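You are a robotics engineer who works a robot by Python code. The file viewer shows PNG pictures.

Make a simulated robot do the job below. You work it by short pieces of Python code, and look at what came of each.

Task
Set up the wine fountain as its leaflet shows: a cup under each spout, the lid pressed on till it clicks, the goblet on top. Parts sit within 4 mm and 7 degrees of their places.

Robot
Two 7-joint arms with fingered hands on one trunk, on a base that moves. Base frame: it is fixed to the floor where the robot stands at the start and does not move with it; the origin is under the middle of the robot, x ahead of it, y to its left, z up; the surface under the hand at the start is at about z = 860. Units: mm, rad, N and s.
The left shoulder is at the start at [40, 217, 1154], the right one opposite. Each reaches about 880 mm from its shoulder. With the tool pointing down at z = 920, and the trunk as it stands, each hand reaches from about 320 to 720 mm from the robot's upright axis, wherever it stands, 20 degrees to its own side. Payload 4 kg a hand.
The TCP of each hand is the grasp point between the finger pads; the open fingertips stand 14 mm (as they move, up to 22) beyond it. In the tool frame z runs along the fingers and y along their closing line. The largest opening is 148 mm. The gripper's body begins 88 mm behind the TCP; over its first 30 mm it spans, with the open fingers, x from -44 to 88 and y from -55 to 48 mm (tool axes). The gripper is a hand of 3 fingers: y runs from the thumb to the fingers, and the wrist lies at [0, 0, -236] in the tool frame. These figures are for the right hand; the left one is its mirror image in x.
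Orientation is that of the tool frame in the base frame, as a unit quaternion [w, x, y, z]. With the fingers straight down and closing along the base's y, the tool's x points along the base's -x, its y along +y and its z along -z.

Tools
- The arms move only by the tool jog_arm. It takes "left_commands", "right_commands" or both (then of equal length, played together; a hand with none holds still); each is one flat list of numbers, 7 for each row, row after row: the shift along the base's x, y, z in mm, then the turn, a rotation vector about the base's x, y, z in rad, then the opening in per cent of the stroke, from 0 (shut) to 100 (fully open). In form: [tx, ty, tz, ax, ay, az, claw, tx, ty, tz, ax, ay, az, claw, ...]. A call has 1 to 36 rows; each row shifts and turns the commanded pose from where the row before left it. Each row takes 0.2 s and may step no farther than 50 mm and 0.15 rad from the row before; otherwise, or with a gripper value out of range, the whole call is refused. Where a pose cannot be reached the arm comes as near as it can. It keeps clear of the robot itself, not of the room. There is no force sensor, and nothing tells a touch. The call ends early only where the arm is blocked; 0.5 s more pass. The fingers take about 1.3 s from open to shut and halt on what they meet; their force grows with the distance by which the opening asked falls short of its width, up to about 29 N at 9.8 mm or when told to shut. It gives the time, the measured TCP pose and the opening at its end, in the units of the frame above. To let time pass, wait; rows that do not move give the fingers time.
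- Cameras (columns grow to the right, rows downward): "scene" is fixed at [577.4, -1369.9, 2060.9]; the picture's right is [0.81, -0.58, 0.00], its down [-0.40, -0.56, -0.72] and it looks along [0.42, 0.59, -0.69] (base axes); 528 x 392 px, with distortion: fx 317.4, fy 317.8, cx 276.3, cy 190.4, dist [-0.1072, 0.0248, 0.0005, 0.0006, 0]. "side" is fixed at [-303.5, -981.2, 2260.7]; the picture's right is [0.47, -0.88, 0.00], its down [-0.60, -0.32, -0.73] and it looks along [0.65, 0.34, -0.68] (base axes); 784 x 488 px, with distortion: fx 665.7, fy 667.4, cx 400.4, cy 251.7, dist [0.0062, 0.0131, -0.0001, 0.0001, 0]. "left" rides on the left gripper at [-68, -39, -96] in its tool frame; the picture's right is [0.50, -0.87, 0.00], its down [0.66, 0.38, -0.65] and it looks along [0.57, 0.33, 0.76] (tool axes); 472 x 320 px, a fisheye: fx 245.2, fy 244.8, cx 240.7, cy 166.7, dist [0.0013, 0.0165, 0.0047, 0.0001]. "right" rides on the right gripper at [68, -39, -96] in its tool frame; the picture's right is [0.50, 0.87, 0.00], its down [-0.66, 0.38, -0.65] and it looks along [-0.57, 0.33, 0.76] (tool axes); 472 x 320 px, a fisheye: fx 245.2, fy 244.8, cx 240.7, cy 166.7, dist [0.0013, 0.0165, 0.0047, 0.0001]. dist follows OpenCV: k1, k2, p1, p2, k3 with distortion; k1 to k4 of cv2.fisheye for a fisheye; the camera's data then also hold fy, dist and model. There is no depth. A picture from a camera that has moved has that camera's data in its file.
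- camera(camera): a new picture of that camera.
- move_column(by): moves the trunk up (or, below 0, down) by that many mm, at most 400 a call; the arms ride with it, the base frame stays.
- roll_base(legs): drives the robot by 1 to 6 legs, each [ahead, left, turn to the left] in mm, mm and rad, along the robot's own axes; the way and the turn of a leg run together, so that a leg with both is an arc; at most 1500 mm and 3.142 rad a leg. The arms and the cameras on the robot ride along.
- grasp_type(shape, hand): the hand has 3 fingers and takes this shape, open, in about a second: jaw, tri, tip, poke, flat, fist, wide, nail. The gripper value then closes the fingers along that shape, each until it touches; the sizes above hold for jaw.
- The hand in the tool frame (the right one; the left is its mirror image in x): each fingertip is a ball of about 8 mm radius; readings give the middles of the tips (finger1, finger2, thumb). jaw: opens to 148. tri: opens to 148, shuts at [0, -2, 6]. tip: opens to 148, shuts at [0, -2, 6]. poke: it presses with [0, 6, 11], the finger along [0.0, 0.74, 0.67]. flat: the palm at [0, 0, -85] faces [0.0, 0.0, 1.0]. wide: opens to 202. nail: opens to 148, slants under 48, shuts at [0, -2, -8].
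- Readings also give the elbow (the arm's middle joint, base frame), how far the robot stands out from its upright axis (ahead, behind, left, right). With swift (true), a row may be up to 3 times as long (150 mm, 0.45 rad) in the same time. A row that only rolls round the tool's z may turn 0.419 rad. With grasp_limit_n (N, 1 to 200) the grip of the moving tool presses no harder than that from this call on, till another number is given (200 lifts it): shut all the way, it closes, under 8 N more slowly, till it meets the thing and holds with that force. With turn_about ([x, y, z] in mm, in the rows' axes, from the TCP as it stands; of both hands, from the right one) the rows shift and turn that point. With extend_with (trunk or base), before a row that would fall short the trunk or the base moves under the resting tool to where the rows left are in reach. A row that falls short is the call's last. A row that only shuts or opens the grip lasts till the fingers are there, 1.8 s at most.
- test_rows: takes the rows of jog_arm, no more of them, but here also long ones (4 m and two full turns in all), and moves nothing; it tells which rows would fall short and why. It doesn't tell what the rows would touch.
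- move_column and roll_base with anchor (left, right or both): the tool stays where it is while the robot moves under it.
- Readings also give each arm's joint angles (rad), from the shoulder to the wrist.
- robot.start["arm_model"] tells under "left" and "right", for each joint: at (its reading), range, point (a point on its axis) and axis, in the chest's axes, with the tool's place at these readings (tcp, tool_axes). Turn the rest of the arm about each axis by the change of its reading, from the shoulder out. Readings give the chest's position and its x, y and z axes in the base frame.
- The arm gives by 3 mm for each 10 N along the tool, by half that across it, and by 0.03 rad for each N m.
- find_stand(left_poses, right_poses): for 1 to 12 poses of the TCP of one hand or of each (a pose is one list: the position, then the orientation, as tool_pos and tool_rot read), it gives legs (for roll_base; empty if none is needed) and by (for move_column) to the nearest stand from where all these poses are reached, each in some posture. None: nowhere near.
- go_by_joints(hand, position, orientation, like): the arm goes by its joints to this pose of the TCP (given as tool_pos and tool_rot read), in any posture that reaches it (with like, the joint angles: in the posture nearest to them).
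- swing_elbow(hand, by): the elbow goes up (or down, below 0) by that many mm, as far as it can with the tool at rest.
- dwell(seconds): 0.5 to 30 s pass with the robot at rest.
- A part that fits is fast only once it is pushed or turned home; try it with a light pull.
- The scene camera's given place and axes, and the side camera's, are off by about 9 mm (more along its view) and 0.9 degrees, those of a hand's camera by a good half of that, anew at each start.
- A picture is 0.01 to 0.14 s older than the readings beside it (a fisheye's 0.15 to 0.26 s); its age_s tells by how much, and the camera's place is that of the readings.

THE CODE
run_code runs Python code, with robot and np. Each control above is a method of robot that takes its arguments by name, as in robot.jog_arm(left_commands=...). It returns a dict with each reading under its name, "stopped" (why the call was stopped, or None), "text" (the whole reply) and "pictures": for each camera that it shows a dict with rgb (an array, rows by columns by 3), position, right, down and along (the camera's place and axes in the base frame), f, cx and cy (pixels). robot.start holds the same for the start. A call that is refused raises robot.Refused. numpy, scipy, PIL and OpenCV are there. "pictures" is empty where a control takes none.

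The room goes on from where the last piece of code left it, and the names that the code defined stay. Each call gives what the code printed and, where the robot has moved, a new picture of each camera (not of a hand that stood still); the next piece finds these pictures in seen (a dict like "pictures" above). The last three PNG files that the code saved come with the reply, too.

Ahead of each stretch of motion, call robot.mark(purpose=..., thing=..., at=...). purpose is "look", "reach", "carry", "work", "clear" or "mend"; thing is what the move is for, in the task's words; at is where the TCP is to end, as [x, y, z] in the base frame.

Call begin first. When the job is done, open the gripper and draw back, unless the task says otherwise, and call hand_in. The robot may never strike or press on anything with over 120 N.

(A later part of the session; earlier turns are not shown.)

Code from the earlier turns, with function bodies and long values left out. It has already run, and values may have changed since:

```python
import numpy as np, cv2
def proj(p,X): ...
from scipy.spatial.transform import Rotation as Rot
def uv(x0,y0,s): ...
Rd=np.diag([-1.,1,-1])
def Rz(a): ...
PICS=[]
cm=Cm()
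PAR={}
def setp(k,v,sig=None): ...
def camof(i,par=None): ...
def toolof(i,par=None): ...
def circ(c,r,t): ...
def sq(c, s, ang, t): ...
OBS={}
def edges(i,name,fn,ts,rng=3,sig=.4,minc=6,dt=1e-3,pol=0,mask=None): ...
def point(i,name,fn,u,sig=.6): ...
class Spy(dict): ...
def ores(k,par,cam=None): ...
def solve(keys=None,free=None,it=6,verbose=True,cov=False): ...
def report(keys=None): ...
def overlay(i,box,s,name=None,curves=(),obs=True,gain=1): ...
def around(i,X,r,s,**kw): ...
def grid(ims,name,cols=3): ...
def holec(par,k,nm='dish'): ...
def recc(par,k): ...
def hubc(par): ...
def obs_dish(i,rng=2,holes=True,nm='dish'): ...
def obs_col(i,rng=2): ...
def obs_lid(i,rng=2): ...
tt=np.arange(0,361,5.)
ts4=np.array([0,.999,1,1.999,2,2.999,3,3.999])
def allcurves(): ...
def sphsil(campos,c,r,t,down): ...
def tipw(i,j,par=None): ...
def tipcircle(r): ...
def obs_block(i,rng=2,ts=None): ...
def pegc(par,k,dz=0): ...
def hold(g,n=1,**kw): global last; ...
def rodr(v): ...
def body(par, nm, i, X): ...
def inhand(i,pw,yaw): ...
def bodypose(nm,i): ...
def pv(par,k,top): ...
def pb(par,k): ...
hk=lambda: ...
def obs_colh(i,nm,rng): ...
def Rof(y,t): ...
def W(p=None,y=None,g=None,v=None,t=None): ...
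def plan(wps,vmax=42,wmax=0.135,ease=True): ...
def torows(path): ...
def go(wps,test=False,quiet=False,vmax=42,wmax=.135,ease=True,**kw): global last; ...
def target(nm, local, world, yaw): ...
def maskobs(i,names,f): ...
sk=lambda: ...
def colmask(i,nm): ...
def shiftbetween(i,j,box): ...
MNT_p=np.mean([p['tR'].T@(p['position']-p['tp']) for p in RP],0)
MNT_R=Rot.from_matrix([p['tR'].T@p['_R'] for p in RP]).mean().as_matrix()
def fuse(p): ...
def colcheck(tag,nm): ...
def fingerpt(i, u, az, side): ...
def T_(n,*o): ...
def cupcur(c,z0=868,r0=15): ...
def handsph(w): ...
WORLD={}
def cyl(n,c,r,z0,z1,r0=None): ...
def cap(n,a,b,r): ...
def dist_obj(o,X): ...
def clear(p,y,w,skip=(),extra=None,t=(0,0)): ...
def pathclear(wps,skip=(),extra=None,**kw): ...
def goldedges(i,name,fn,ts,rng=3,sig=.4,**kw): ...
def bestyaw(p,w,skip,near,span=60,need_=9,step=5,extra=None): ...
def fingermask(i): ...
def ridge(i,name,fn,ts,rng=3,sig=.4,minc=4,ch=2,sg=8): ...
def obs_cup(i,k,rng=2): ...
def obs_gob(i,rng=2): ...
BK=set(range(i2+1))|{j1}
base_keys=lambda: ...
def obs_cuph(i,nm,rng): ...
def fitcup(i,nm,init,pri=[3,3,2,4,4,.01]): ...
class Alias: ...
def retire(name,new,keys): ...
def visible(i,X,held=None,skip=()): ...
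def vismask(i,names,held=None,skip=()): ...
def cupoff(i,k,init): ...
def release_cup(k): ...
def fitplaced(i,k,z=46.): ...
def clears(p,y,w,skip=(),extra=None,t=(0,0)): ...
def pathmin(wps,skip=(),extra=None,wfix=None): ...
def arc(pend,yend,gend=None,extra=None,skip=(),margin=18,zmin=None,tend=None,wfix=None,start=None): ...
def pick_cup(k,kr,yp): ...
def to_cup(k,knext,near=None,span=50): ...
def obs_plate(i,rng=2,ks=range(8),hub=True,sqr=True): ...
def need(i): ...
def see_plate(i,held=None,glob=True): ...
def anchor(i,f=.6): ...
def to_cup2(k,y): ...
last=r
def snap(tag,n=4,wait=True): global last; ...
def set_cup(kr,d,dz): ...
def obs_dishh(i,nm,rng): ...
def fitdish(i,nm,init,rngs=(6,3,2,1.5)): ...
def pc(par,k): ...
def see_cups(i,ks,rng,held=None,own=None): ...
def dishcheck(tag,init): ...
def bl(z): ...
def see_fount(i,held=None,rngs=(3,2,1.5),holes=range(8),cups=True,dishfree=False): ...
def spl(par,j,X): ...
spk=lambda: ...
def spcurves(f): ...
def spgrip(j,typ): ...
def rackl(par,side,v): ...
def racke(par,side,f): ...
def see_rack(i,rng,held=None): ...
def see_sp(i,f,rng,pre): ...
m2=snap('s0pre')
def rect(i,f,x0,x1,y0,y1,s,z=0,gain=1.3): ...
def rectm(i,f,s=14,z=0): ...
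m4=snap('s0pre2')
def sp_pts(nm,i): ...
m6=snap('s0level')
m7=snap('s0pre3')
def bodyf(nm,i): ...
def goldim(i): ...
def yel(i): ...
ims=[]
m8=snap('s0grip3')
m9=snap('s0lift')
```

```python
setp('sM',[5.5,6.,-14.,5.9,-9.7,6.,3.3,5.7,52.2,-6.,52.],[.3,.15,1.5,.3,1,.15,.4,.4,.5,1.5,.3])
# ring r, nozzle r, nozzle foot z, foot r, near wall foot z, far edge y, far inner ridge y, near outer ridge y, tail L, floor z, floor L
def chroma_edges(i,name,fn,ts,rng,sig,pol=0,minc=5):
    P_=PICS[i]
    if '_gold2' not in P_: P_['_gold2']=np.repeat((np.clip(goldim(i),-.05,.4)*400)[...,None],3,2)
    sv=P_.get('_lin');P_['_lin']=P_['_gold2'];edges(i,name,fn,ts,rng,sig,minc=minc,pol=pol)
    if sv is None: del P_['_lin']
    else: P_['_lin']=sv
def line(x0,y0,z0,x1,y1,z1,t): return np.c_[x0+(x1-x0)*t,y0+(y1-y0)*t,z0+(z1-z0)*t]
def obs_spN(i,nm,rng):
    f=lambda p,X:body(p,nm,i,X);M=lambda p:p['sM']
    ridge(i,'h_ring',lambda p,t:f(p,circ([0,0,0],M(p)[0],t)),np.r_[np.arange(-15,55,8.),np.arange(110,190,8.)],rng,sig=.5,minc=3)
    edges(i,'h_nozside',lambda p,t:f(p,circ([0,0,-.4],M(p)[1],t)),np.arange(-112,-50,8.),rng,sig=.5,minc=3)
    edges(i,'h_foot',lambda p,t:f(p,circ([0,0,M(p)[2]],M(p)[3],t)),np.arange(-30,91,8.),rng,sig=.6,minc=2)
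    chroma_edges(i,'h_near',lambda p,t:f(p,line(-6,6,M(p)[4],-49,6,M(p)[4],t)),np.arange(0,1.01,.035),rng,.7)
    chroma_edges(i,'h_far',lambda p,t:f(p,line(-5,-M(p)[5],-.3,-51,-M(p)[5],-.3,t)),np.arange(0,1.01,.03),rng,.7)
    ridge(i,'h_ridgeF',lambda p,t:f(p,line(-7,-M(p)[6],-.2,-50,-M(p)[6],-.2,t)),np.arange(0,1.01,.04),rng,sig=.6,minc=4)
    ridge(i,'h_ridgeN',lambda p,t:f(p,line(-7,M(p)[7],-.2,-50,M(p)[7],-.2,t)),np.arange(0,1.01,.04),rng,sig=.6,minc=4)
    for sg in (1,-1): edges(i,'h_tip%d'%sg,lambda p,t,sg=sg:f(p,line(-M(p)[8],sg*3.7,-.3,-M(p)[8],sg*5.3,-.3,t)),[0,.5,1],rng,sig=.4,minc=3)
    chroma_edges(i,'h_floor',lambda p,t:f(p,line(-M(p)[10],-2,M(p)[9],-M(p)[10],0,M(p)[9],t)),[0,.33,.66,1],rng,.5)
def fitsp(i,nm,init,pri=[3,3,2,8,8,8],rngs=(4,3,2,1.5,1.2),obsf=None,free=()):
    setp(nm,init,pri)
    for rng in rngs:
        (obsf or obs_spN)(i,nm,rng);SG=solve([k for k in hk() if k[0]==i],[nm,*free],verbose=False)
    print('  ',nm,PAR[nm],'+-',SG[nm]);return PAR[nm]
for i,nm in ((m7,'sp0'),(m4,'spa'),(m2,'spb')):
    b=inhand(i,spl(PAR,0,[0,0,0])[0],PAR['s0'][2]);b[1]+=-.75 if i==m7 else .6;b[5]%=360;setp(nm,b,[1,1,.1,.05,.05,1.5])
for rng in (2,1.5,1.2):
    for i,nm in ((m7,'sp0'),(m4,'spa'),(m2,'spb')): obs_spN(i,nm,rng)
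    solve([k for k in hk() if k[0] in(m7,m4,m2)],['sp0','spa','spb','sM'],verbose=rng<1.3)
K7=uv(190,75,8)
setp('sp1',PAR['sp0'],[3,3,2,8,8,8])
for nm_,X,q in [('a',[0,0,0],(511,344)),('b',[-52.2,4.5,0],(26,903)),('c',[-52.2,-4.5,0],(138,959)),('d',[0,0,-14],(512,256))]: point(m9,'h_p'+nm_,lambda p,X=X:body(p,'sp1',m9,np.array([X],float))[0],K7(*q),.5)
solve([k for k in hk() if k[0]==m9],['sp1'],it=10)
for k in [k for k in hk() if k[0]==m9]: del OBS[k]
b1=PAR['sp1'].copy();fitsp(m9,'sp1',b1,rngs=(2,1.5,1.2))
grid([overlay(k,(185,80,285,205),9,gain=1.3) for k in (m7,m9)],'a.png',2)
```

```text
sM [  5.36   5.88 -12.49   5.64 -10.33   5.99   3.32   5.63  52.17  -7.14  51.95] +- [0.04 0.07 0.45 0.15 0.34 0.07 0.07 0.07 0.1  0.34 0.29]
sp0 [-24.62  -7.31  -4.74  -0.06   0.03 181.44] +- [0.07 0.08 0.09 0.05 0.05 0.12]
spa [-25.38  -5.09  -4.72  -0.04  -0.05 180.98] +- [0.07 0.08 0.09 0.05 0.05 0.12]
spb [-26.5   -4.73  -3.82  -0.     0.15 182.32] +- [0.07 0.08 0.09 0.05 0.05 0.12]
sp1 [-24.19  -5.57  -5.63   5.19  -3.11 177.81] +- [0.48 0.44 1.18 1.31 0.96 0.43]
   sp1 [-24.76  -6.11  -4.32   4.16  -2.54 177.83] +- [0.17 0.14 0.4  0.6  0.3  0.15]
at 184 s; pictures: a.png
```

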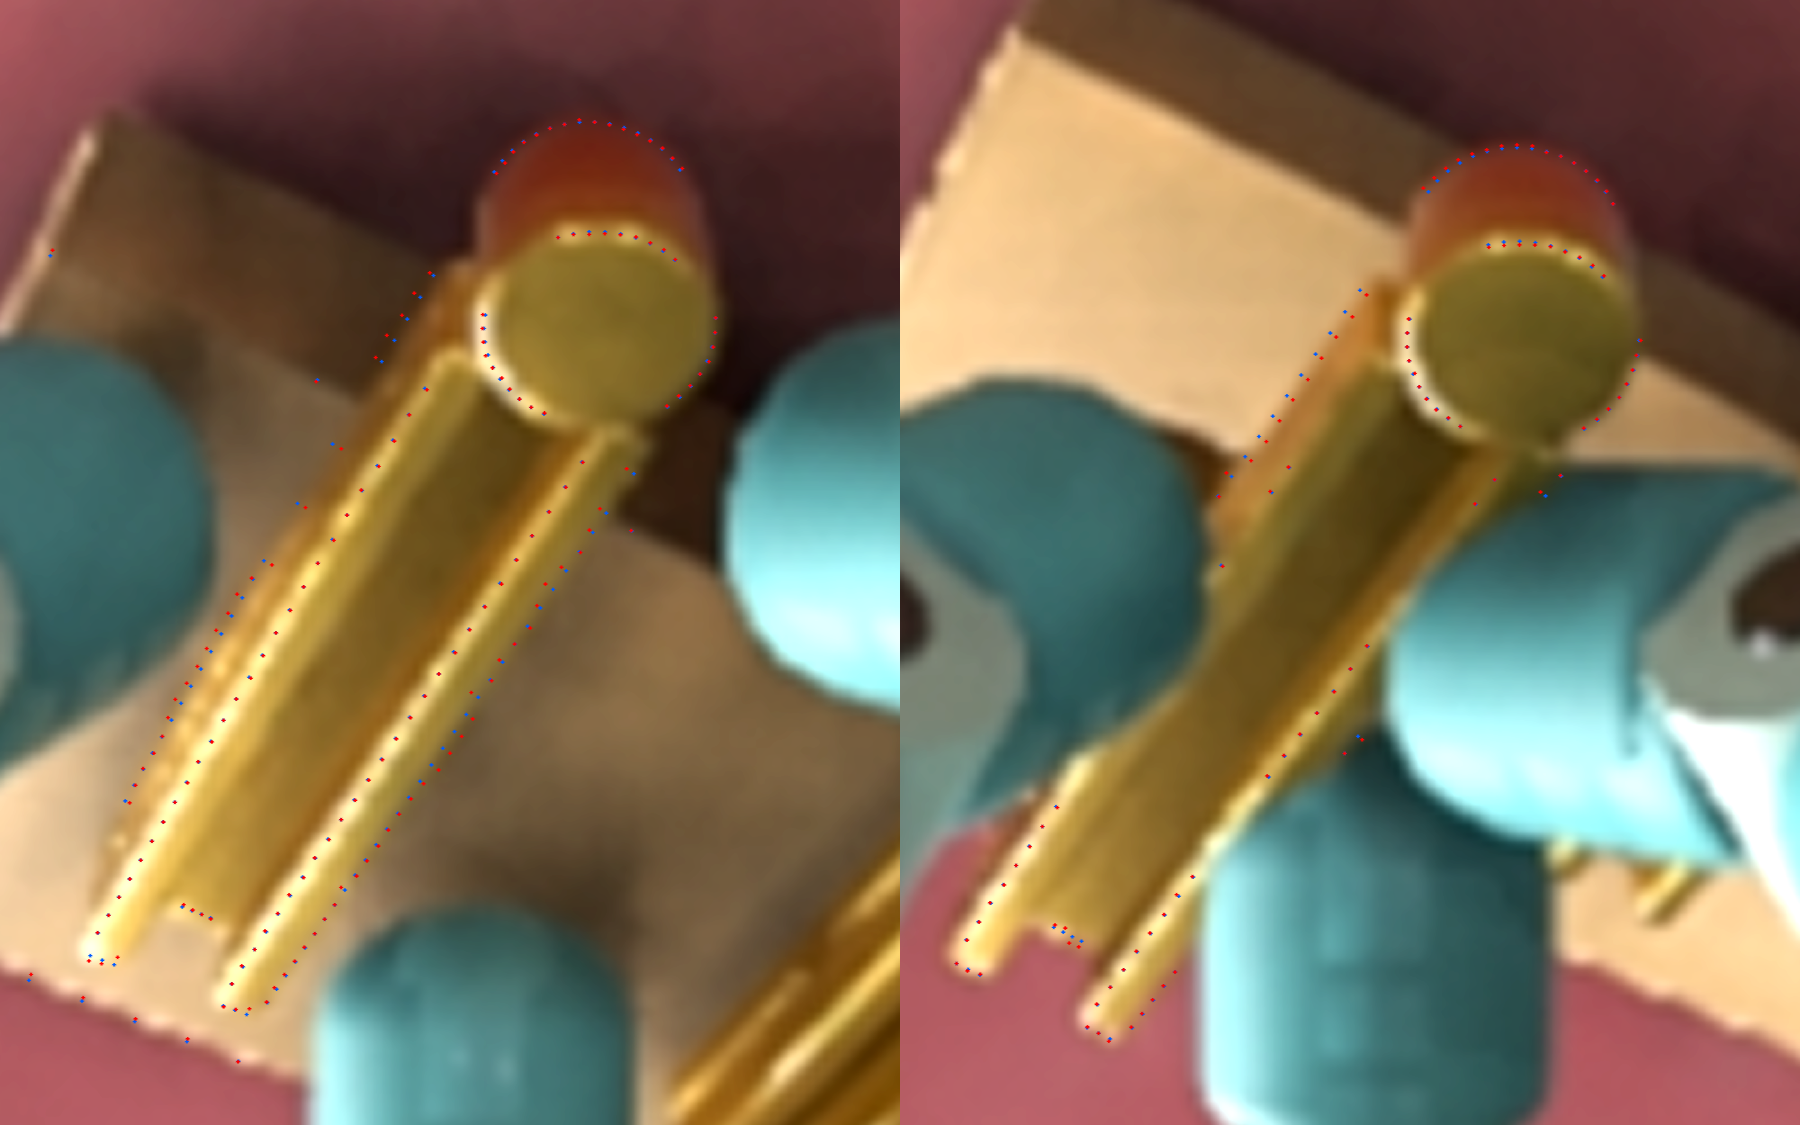

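```python
del WORLD['s0']
PEG=np.array([-40.,0,-10.])   # peg's root on the underside
def sp_spheres(nm):
    b=PAR[nm];Rb_=rodr([b[3],b[4],0])@rodr([0,0,b[5]]);X=np.array([[x,0,-5,7.5] for x in range(0,-50,-8)]+[[0,0,-9,6],[-40,0,-15,5]],float)
    return np.c_[(b[:3]+X[:,:3]@Rb_.T)@Rd,X[:,3]]
def sp_target(nm,k,h,near):
    p,y,t=target(nm,PEG,holec(PAR,k)+[0,0,h],PAR['dish'][3]+45*k);y=near+(y-near+180)%360-180;return p,y,t
p,y,t=sp_target('sp1',4,24,30);print(p,y,t)
SPX=sp_spheres('sp1');wp,cc=arc(p,y,0,extra=SPX,wfix=14,tend=t,zmin=1045);print(cc,[w_['p'].round() for w_ in wp])
hole0=spl(PAR,0,[-40,0,-9.8])[0]
def simpic(p,y,t=(0,0),w=14):
    R=Rof(y,t);d=dict(PICS[m9]);d.update(tp=np.array(p),tR=R,position=p+R@MNT_p,_R=R@MNT_R,w=w);PICS.append(d);return len(PICS)-1
for s_ in plan(wp)[:6]:
    i=simpic(s_[:3],s_[3],s_[4:6]);Xh=sq(hole0,12,159.6,np.arange(0,4,.5));print(s_[:4].round(),visible(i,Xh,SPX,[n for n in WORLD if n.startswith('rack')]).all(),proj(camof(i),hole0).round());PICS.pop()
```

```text
[ 458.45 -447.01 1030.25] 32.97821313931797 [-4.16  2.54]
(np.float64(14.0), 'dish') [array([ 523., -219., 1045.]), array([ 464., -426., 1045.]), array([ 458., -447., 1030.])]
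[562. -81. 944. -18.] False [[237. 132.]]
[ 554. -108.  964.  -15.] False [[267. 135.]]
[ 547. -136.  984.  -11.] False [[287. 141.]]
[ 539. -164. 1005.   -7.] False [[300. 148.]]
[ 531. -191. 1025.   -3.] False [[308. 156.]]
[ 523. -219. 1045.    1.] False [[312. 163.]]
at 184 s; pictures: none, as the robot has not moved
```

```python
rk=[n for n in WORLD if n.startswith('rack')]
for dy in (0,-10,-20,-35):
    for z in (960,980,1000,1020):
        i=simpic(np.array([565+dy*.27,-66+dy,z]),-20.4+(-dy*.15));print(dy,z,visible(i,sq(hole0,11,159.6,np.arange(0,4,.5)),SPX,rk).sum(),proj(camof(i),hole0).round(),end=' | ');PICS.pop()
    print()
```

```text
0 960 5 [[219. 115.]] | 0 980 8 [[220. 103.]] | 0 1000 8 [[222.  93.]] | 0 1020 8 [[224.  85.]] | 
-10 960 2 [[231. 120.]] | -10 980 3 [[232. 108.]] | -10 1000 5 [[232.  98.]] | -10 1020 8 [[233.  89.]] | 
-20 960 0 [[243. 125.]] | -20 980 0 [[242. 113.]] | -20 1000 1 [[242. 102.]] | -20 1020 4 [[242.  94.]] | 
-35 960 0 [[259. 134.]] | -35 980 0 [[257. 121.]] | -35 1000 0 [[256. 110.]] | -35 1020 0 [[255. 101.]] |
at 184 s; pictures: none, as the robot has not moved
```

```python
go([W([568,-67,987])],test=True)
go([W([568,-67,987],v=28)]);m10=snap('s0up')
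setp('rh',[-40.,0,8.3])
for rng in (2,1.5): see_rack(m10,rng,SPX);solve([k for k in sk() if k[0]==m10],['n%d'%m10],verbose=False)
fitsp(m10,'sp2',PAR['sp1'],rngs=(2,1.5,1.2))
grid([overlay(m10,(180,60,290,205),6,gain=1.3),overlay(m10,(200,80,245,138),660/45,gain=1.3,obs=False,curves=[sq(spl(PAR,0,[-40,0,-9.8])[0],8.3,159.6,ts4)])[:870,:660].copy() if False else cv2.resize(overlay(m10,(200,75,244,133),15,gain=1.3,obs=False,curves=[sq(spl(PAR,0,[-40,0,-9.8])[0],8.3,159.6,ts4)]),(660,870))],'a.png',2)
```

```text
3 every row is in reach
right fingertips at the last pose, as now bent (base frame): [[562.0, -58.0, 981.0], [577.0, -64.0, 981.0], [561.0, -84.0, 980.0]]
t 185.0 pos [567.5, -66.2, 986.3] yaw -20.4 w 14.2 err [-0.5  0.8 -0.7] [ 0.11 -0.02 -0.04] q [ 1.94  1.73 -1.91  2.48 -2.25  2.    2.33] chest 1226.8
   sp2 [-24.69  -6.1   -4.39   4.54  -2.55 177.84] +- [0.17 0.15 0.41 0.61 0.3  0.15]
at 185 s; pictures: scene, right, side, a.png
```

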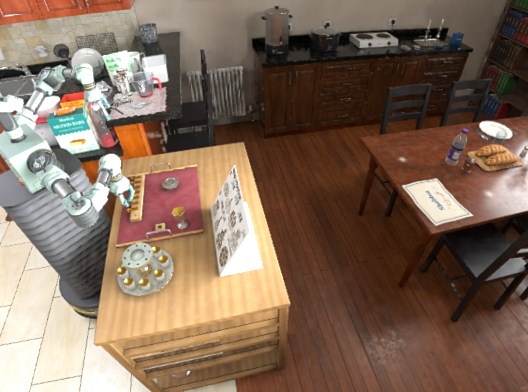

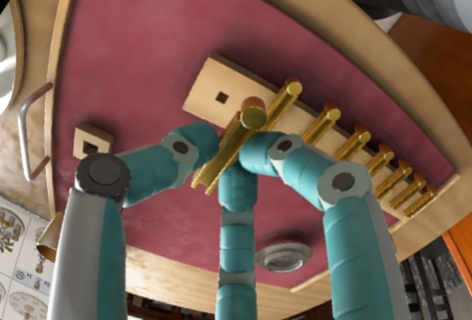

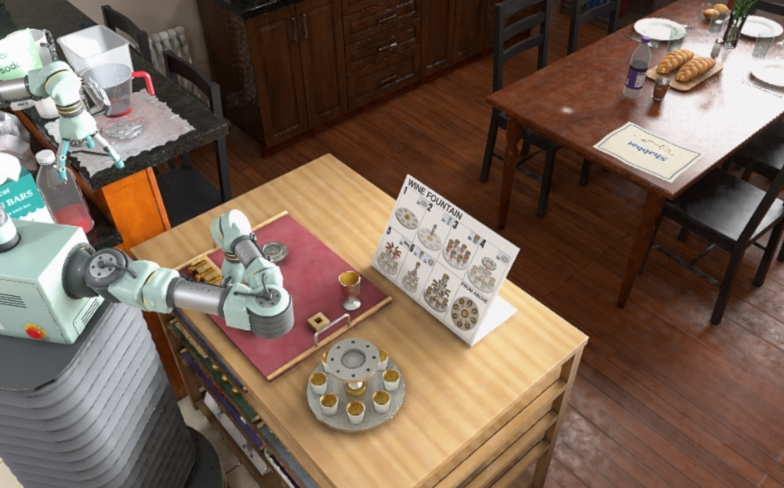

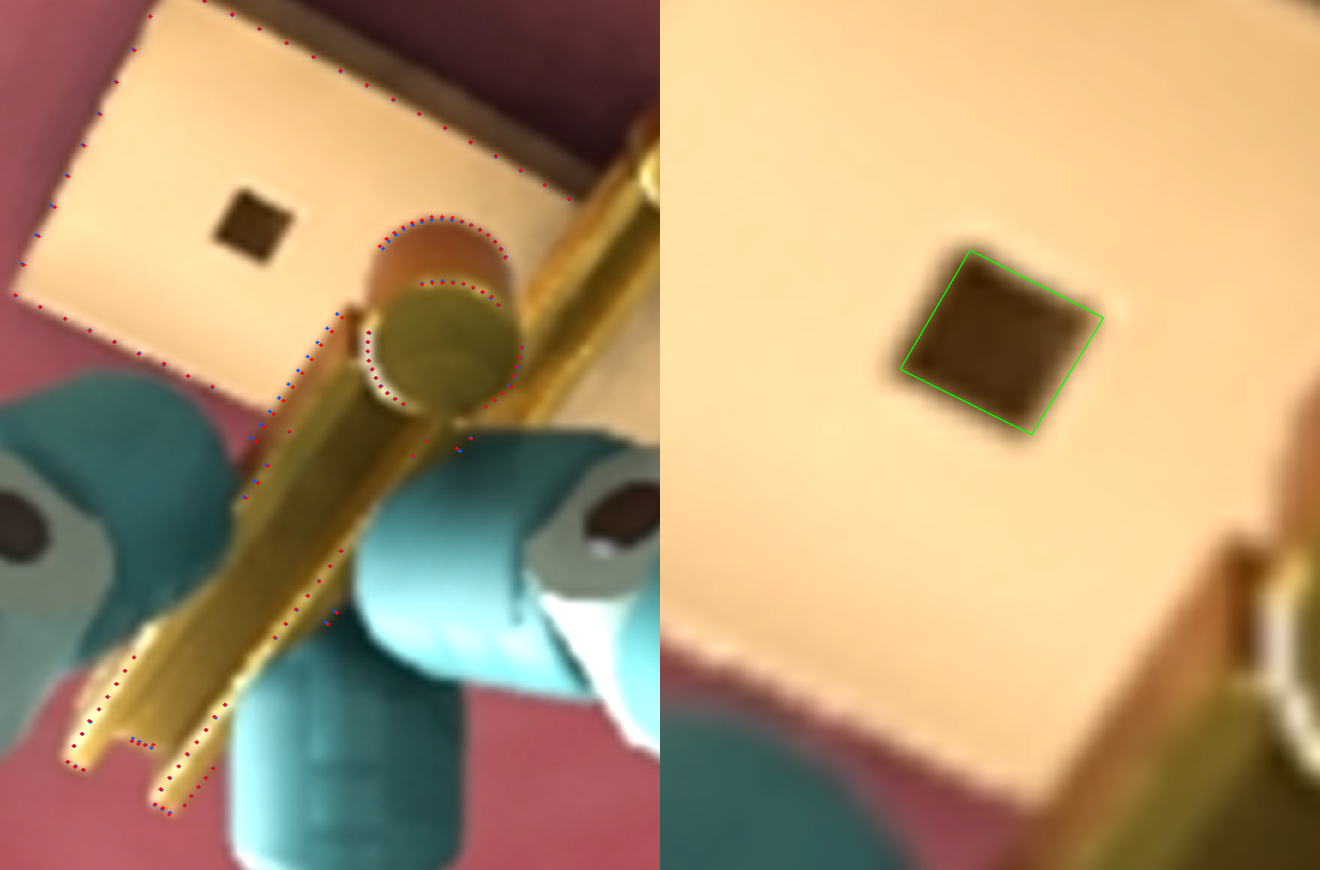

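```python
PAR['sp1']=(PAR['sp1']+PAR['sp2'])/2
p,y,t=sp_target('sp1',4,20,30)
wp,cc=arc(p,y,0,extra=SPX,wfix=14,tend=t,zmin=1042);print(cc,[w_['p'].round() for w_ in wp])
go(wp);m11=snap('s0over')
see_fount(m11,SPX);print(PAR['n%d'%m11])
def pegcurves(nm,i): 
    f=bodyf(nm,i);return [f(circ([0,0,0],6,tt)),f(np.array([[-5,6,0],[-52,6,0],[-52,-6,0],[-5,-6,0]])),f(sq([-40,0,-18],7.4,0,ts4))]
overlay(m11,(100,40,400,260),4,'a.png',curves=pegcurves('sp1',m11));
```

```text
(np.float64(10.0), 'dish') [array([ 545., -146., 1042.]), array([ 465., -424., 1042.]), array([ 458., -447., 1026.])]
t 188.2 pos [456.7, -446.2, 1024.6] yaw 33.0 w 14.3 err [-1.72  0.82 -1.66] [0.17 0.11 0.05] q [ 1.45  2.26 -1.44  1.54 -2.19  1.91 -0.03] chest 1220.7
[ 1.08  0.05  0.21 -0.04 -0.08  0.02]
at 189 s; pictures: scene, right, side, a.png
```

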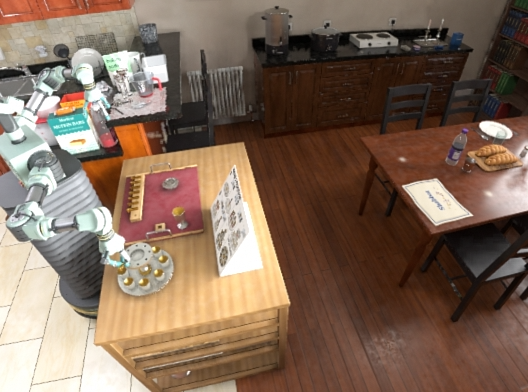

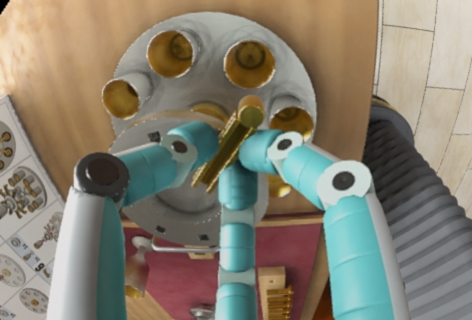

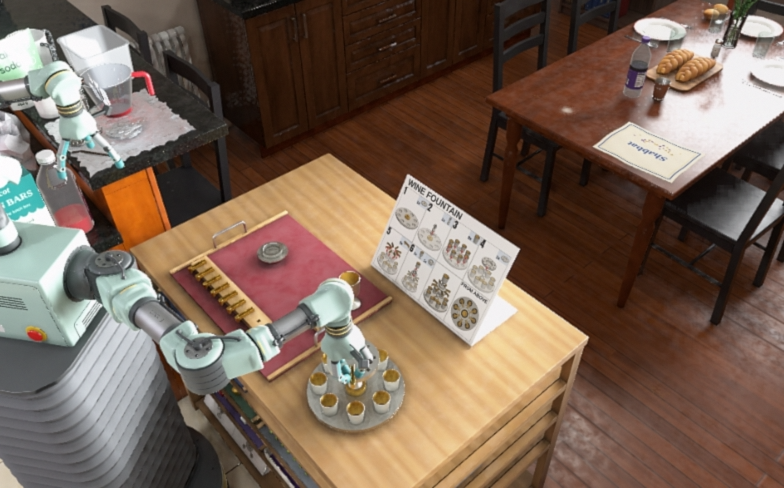

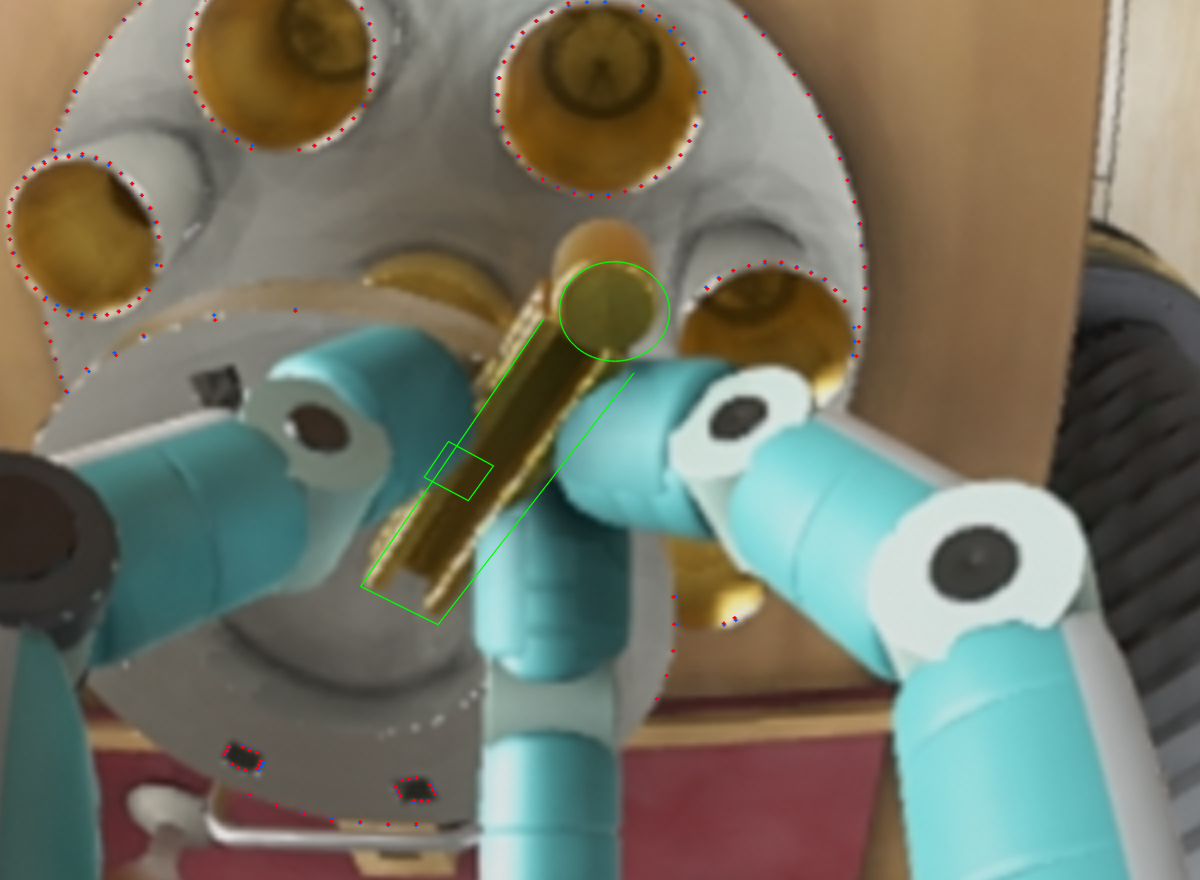

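```python
print(last['right_fingertips'])
m12=snap('s0over2');print(last['right_fingertips'])
b=PAR['sp1']+[0,-1.7,-.5,0,0,3];fitsp(m11,'sp3',b,rngs=(3,2,1.5,1.2));fitsp(m12,'sp4',PAR['sp3'],rngs=(2,1.5,1.2))
grid([overlay(k,(185,85,285,205),6.5,gain=1.3,obs=o) for k,o in ((m10,False),(m11,False),(m12,True))],'a.png',3)
```

```text
[[8.0, 5.0, 5.1], [-7.2, 5.4, 4.9], [0.4, -19.6, 6.3]]
[[8.0, 5.0, 5.1], [-7.2, 5.4, 4.9], [0.4, -19.6, 6.3]]
   sp3 [-24.48  -7.11  -5.11   3.2   -1.95 179.36] +- [0.18 0.14 0.43 0.61 0.31 0.16]
   sp4 [-24.42  -7.06  -5.23   3.02  -2.01 179.31] +- [0.18 0.14 0.43 0.61 0.31 0.16]
at 189 s; pictures: scene, side, a.png
```

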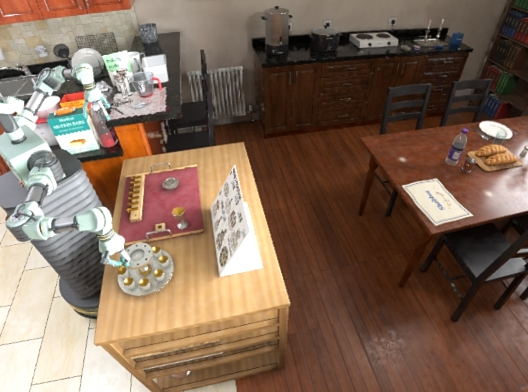

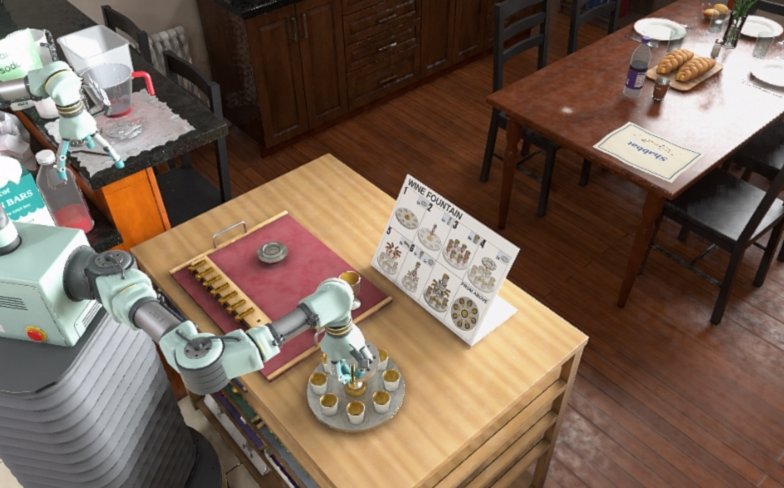

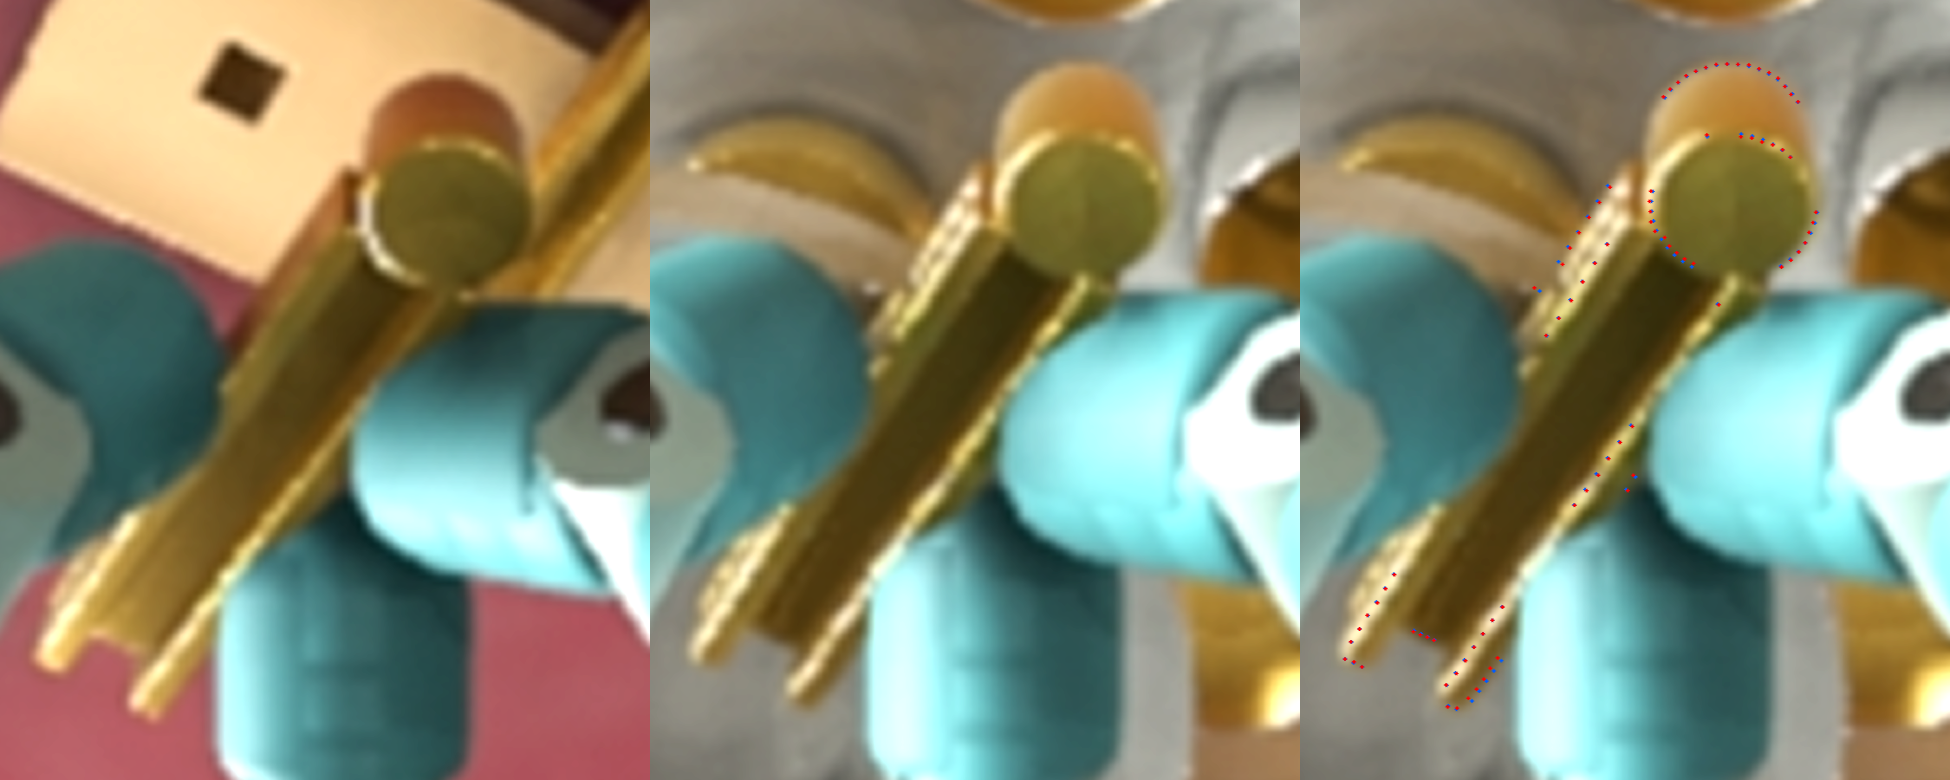

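```python
TIP=np.array([-40.,0,-18.])
def sp_rel(i,nm,k):
    O,R_=bodypose(nm,i);Rk=Rz(PAR['dish'][3]+45*k);Rr=Rk.T@R_;e=Rot.from_matrix(Rr).as_euler('xyz',degrees=True)
    tip=Rk.T@(O+R_@TIP-holec(PAR,k));root=Rk.T@(O+R_@PEG-holec(PAR,k))
    print('  tip(out,side,up)',tip,'root',root,'roll,pitch,yaw',e,'tcp-cmd',toolof(i)[0]-cm.p,'n',PAR['n%d'%i][:3]);return tip,root,e
def sp_aim(i,nm,k,h,v=8,rot=1.):
    # move by the measured difference: spout level, peg root h over the dish
    tp,tR=toolof(i);O,R_=bodypose(nm,i);Rk=Rz(PAR['dish'][3]+45*k)
    dR=Rot.from_rotvec(Rot.from_matrix(Rk@R_.T).as_rotvec()*rot).as_matrix()
    tipn=tp+dR@(O+R_@TIP-tp);dp=holec(PAR,k)+[0,0,h+TIP[2]-PEG[2]]-tipn
    Rn=dR@cm.R@Rd;y=np.degrees(np.arctan2(Rn[1,0]-Rn[0,1],Rn[0,0]+Rn[1,1]));y=cm.yaw+(y-cm.yaw+180)%360-180
    t=np.degrees(Rot.from_matrix(Rz(y).T@Rn).as_rotvec())[:2]
    return W(cm.p+dp,y,v=v,t=t)
see_fount(m12,SPX);BK.add(m12);sp_rel(m12,'sp4',4)
w_=sp_aim(m12,'sp4',4,12);print(w_)
go([w_]);m13=snap('s0near');see_fount(m13,SPX);fitsp(m13,'sp5',PAR['sp4'],rngs=(2,1.5,1.2));sp_rel(m13,'sp5',4)
overlay(m13,(130,60,330,260),5,'a.png',gain=1.2);
```

```text
tip(out,side,up) [ 0.51 -0.89 10.22] root [ 0.45 -1.05 18.22] roll,pitch,yaw [ 1.15 -0.48  1.43] tcp-cmd [-1.2   0.73 -0.59] n [ 1.14 -0.1   0.04]
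{'p': array([ 459.36, -447.57, 1020.07]), 'y': np.float64(31.5471763895346), 'g': None, 'v': 8, 't': array([-3.2 ,  2.05])}
t 189.9 pos [457.7, -447.0, 1018.9] yaw 31.5 w 14.3 err [-1.66  0.57 -1.17] [ 0.06 -0.3   0.04] q [ 1.46  2.24 -1.46  1.52 -2.18  1.91 -0.02] chest 1220.7
   sp5 [-24.55  -7.11  -4.99   3.11  -1.99 179.3 ] +- [0.17 0.14 0.43 0.6  0.31 0.16]
  tip(out,side,up) [-0.64  0.73  4.09] root [-0.62  0.71 12.09] roll,pitch,yaw [ 0.16  0.15 -0.07] tcp-cmd [-0.27  0.57 -0.82] n [0.82 0.56 0.42]
at 190 s; pictures: scene, right, side, a.png
```

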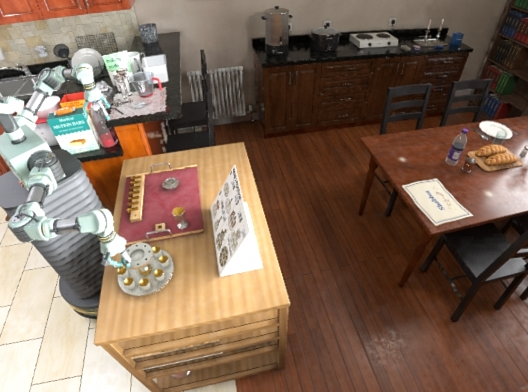

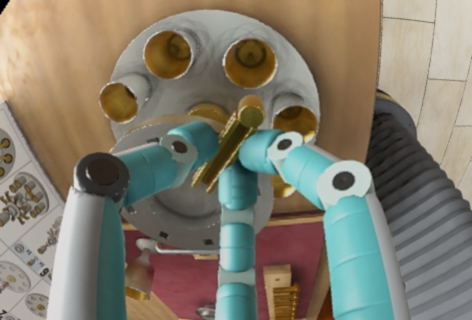

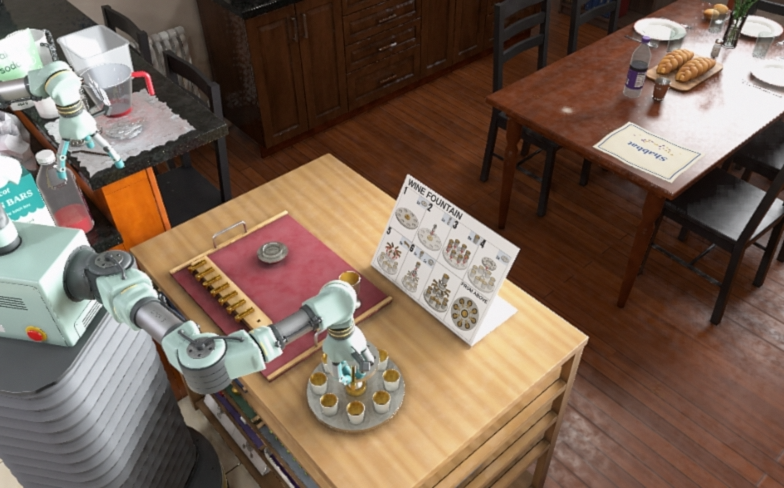

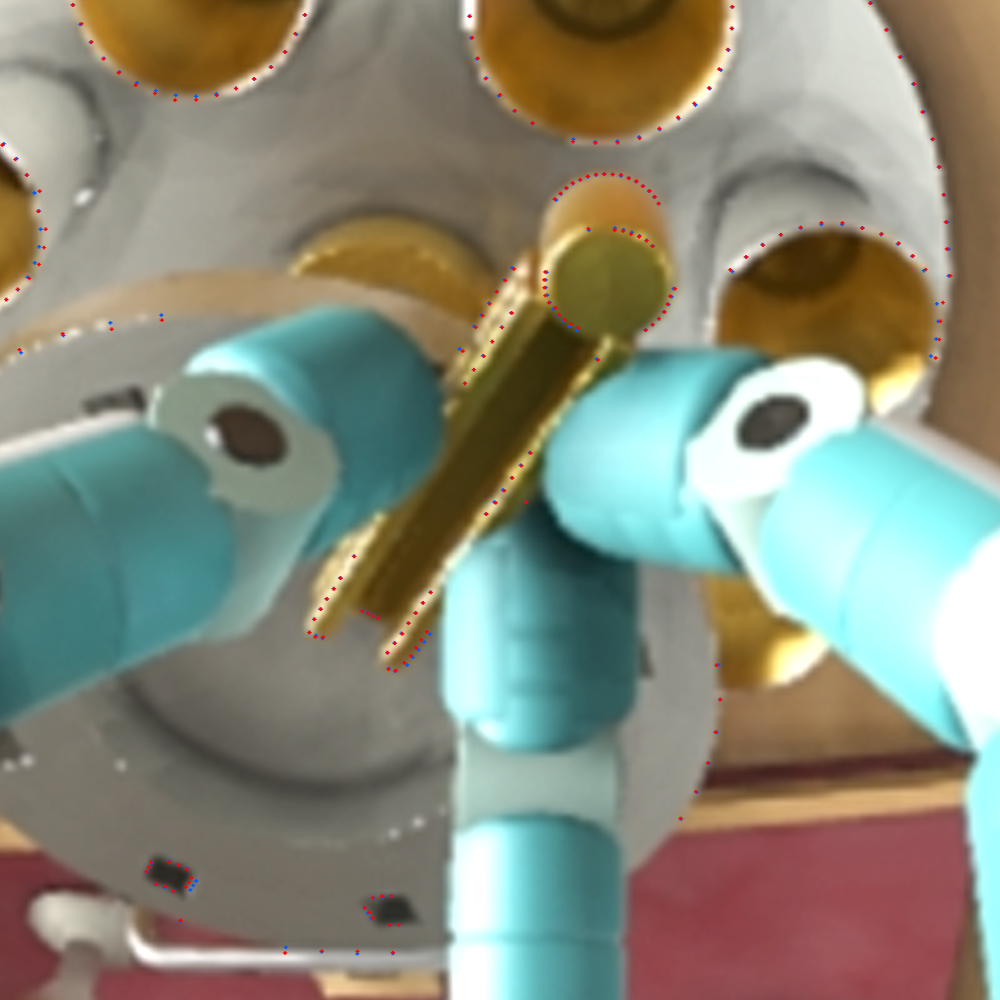

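```python
import inspect
from PIL import Image
im=PICS[m13]
print(type(im), im.keys() if hasattr(im,'keys') else None)
rgb=im['rgb']
Image.fromarray(np.clip(rgb,0,255).astype(np.uint8)).resize((472*3,320*3),Image.LANCZOS).save('cur.png')
sp_rel(m13,'sp5',4)
```

```text
<class 'dict'> dict_keys(['position', 'right', 'down', 'along', 'f', 'cx', 'cy', 'fy', 'dist', 'model', 'age_s', 'rgb', 'tag', 'cam', 'tp', 'tR', 'tips', 'w', 'raw', '_R', 'cmd', '_lin', '_fm', '_gold2'])
  tip(out,side,up) [-0.64  0.73  4.09] root [-0.62  0.71 12.09] roll,pitch,yaw [ 0.16  0.15 -0.07] tcp-cmd [-0.27  0.57 -0.82] n [0.82 0.56 0.42]
at 190 s; pictures: cur.png
```

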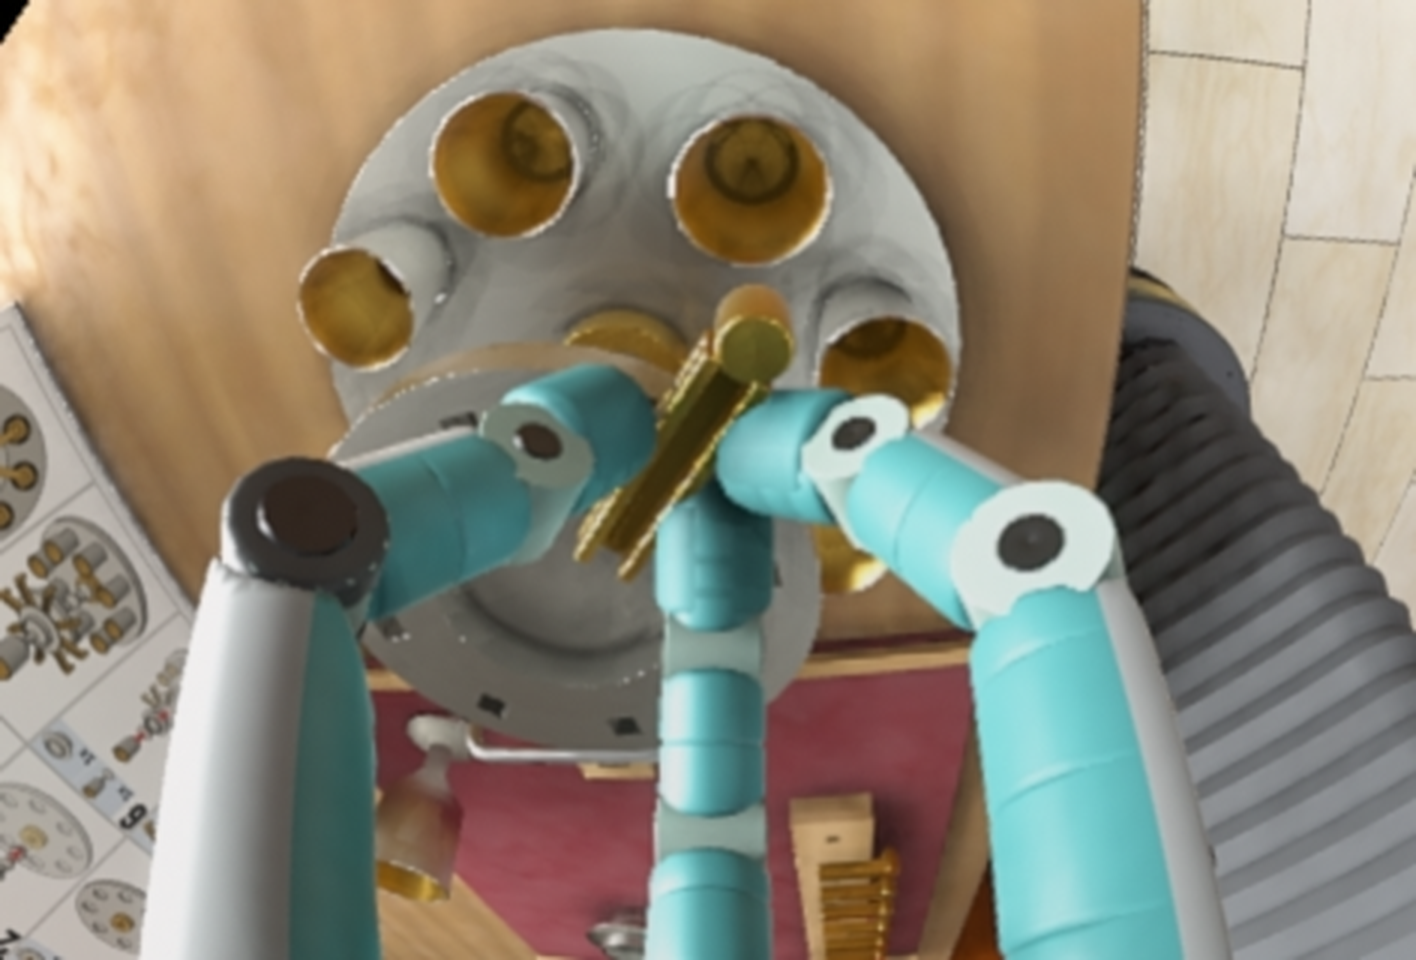

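```python
w1=sp_aim(m13,'sp5',4,10.5,v=3)
w2=dict(w1);w2['p']=w1['p']-[0,0,7.5];w2['v']=2.5
print(w1,w2)
robot.mark(purpose='carry',thing='spout',at=[float(x) for x in w2['p']])
go([w1,w2])
m14=snap('s0in')
HELD=sp_spheres('sp5')
see_fount(m14,HELD)
fitsp(m14,'sp6',PAR['sp5'],pri=[2,2,2,5,5,5],rngs=(3,2,1.5,1.2))
sp_rel(m14,'sp6',4)
around(m14,bodyf('sp6',m14)([-26,0,-5]),90,6,name='cur.png');
```

```text
{'p': array([ 458.51, -447.31, 1018.54]), 'y': np.float64(31.623331625577435), 'g': None, 'v': 3, 't': array([-3.04,  2.2 ])} {'p': array([ 458.51, -447.31, 1011.04]), 'y': np.float64(31.623331625577435), 'g': None, 'v': 2.5, 't': array([-3.04,  2.2 ])}
t 191.8 pos [458.0, -446.2, 1008.5] yaw 31.6 w 14.3 err [-0.51  1.11 -2.54] [ 0.31  0.05 -0.16] q [ 1.48  2.24 -1.49  1.51 -2.18  1.89 -0.01] chest 1220.7
   sp6 [-24.21  -6.95  -5.95   2.8   -2.94 179.28] +- [0.18 0.14 0.43 0.59 0.32 0.16]
  tip(out,side,up) [-0.64 -0.47 -5.74] root [-0.53 -0.47  2.26] roll,pitch,yaw [-0.02  0.82 -0.1 ] tcp-cmd [-0.36  0.92 -1.17] n [ 0.09 -0.77  0.06]
at 192 s; pictures: scene, right, side, cur.png
```

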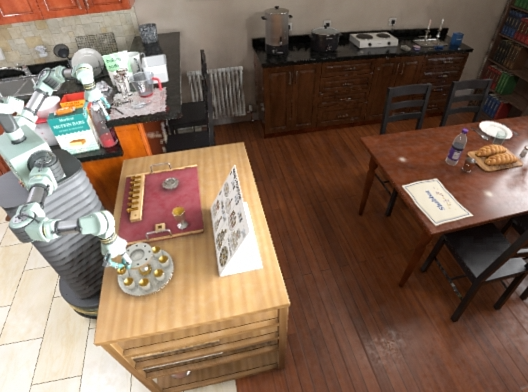

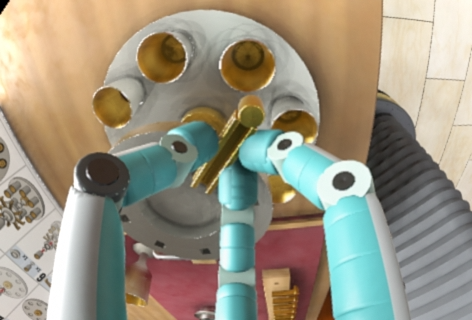

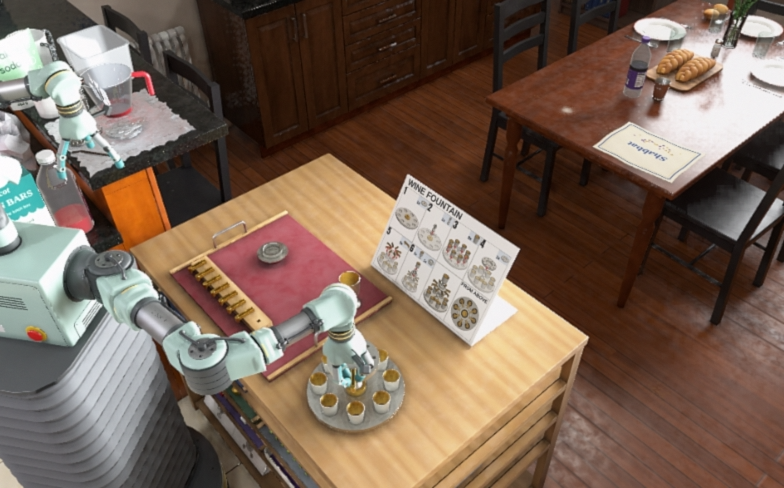

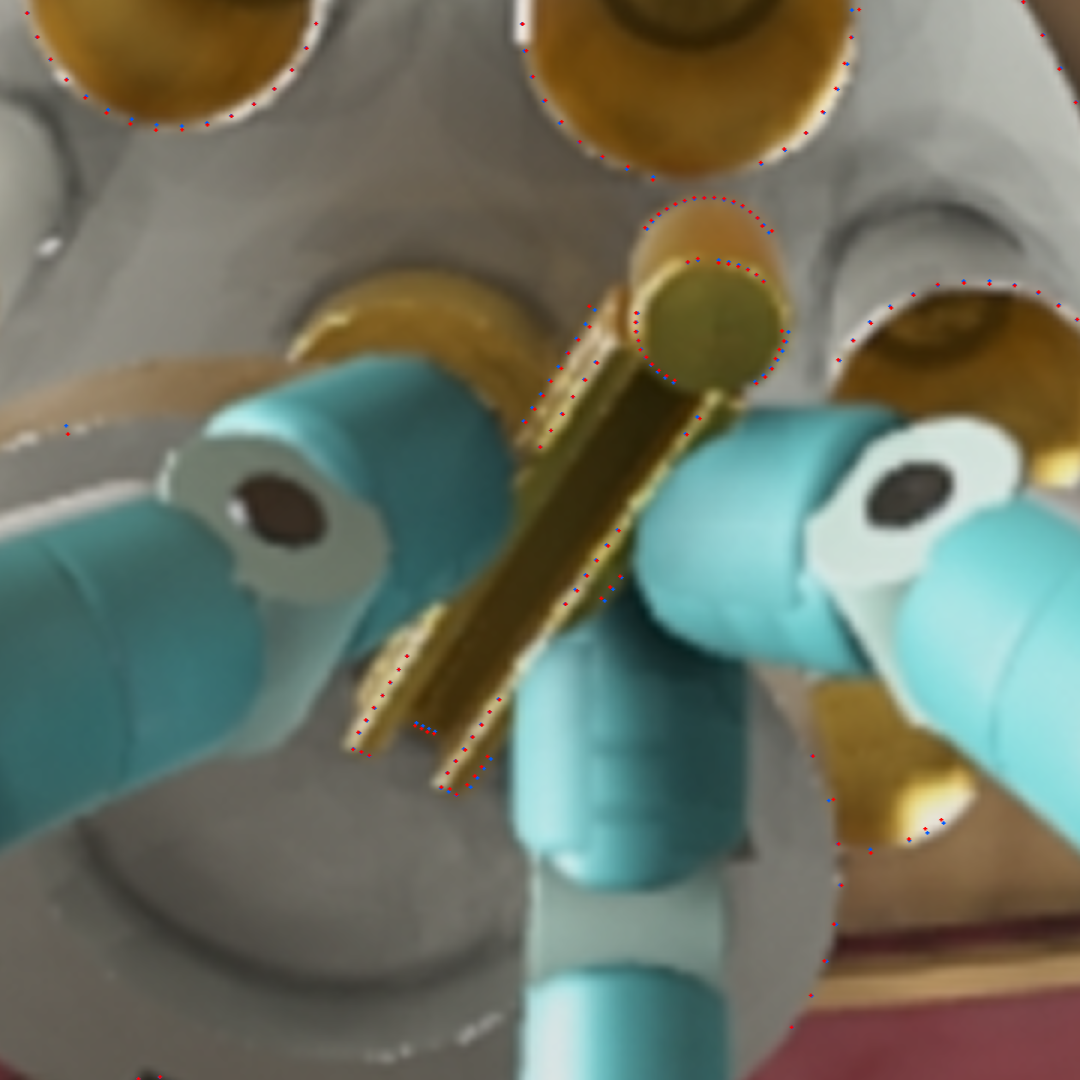

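```python
robot.mark(purpose='carry',thing='spout',at=[float(x) for x in cm.p-[0,0,3.5]])
go([W(cm.p-[0,0,3.5],v=2)])
m15=snap('s0seat')
see_fount(m15,HELD)
fitsp(m15,'sp7',PAR['sp6'],pri=[2,2,2,5,5,5],rngs=(3,2,1.5,1.2))
sp_rel(m15,'sp7',4)
print(last['right_tool_pos'],last['right_fingertips'],last['right_gripper_width'])
around(m15,bodyf('sp7',m15)([-26,0,-5]),90,6,name='cur.png');
```

```text
t 193.1 pos [457.8, -446.7, 1007.4] yaw 31.6 w 14.3 err [-0.71  0.61 -0.14] [ 0.31  0.05 -0.16] q [ 1.48  2.24 -1.5   1.51 -2.18  1.89 -0.01] chest 1220.7
   sp7 [-24.26  -6.95  -5.89   3.38  -2.93 179.21] +- [0.19 0.14 0.44 0.58 0.32 0.16]
  tip(out,side,up) [-0.53 -0.46 -8.57] root [-0.43 -0.38 -0.57] roll,pitch,yaw [-0.58  0.75 -0.16] tcp-cmd [-0.32  0.8  -0.53] n [0.72 0.13 0.14]
[457.5, -446.5, 1007.2] [[9.4, 5.0, 5.4], [-7.2, 5.4, 4.9], [0.4, -19.6, 6.3]] 14.8
at 194 s; pictures: scene, side, cur.png
```

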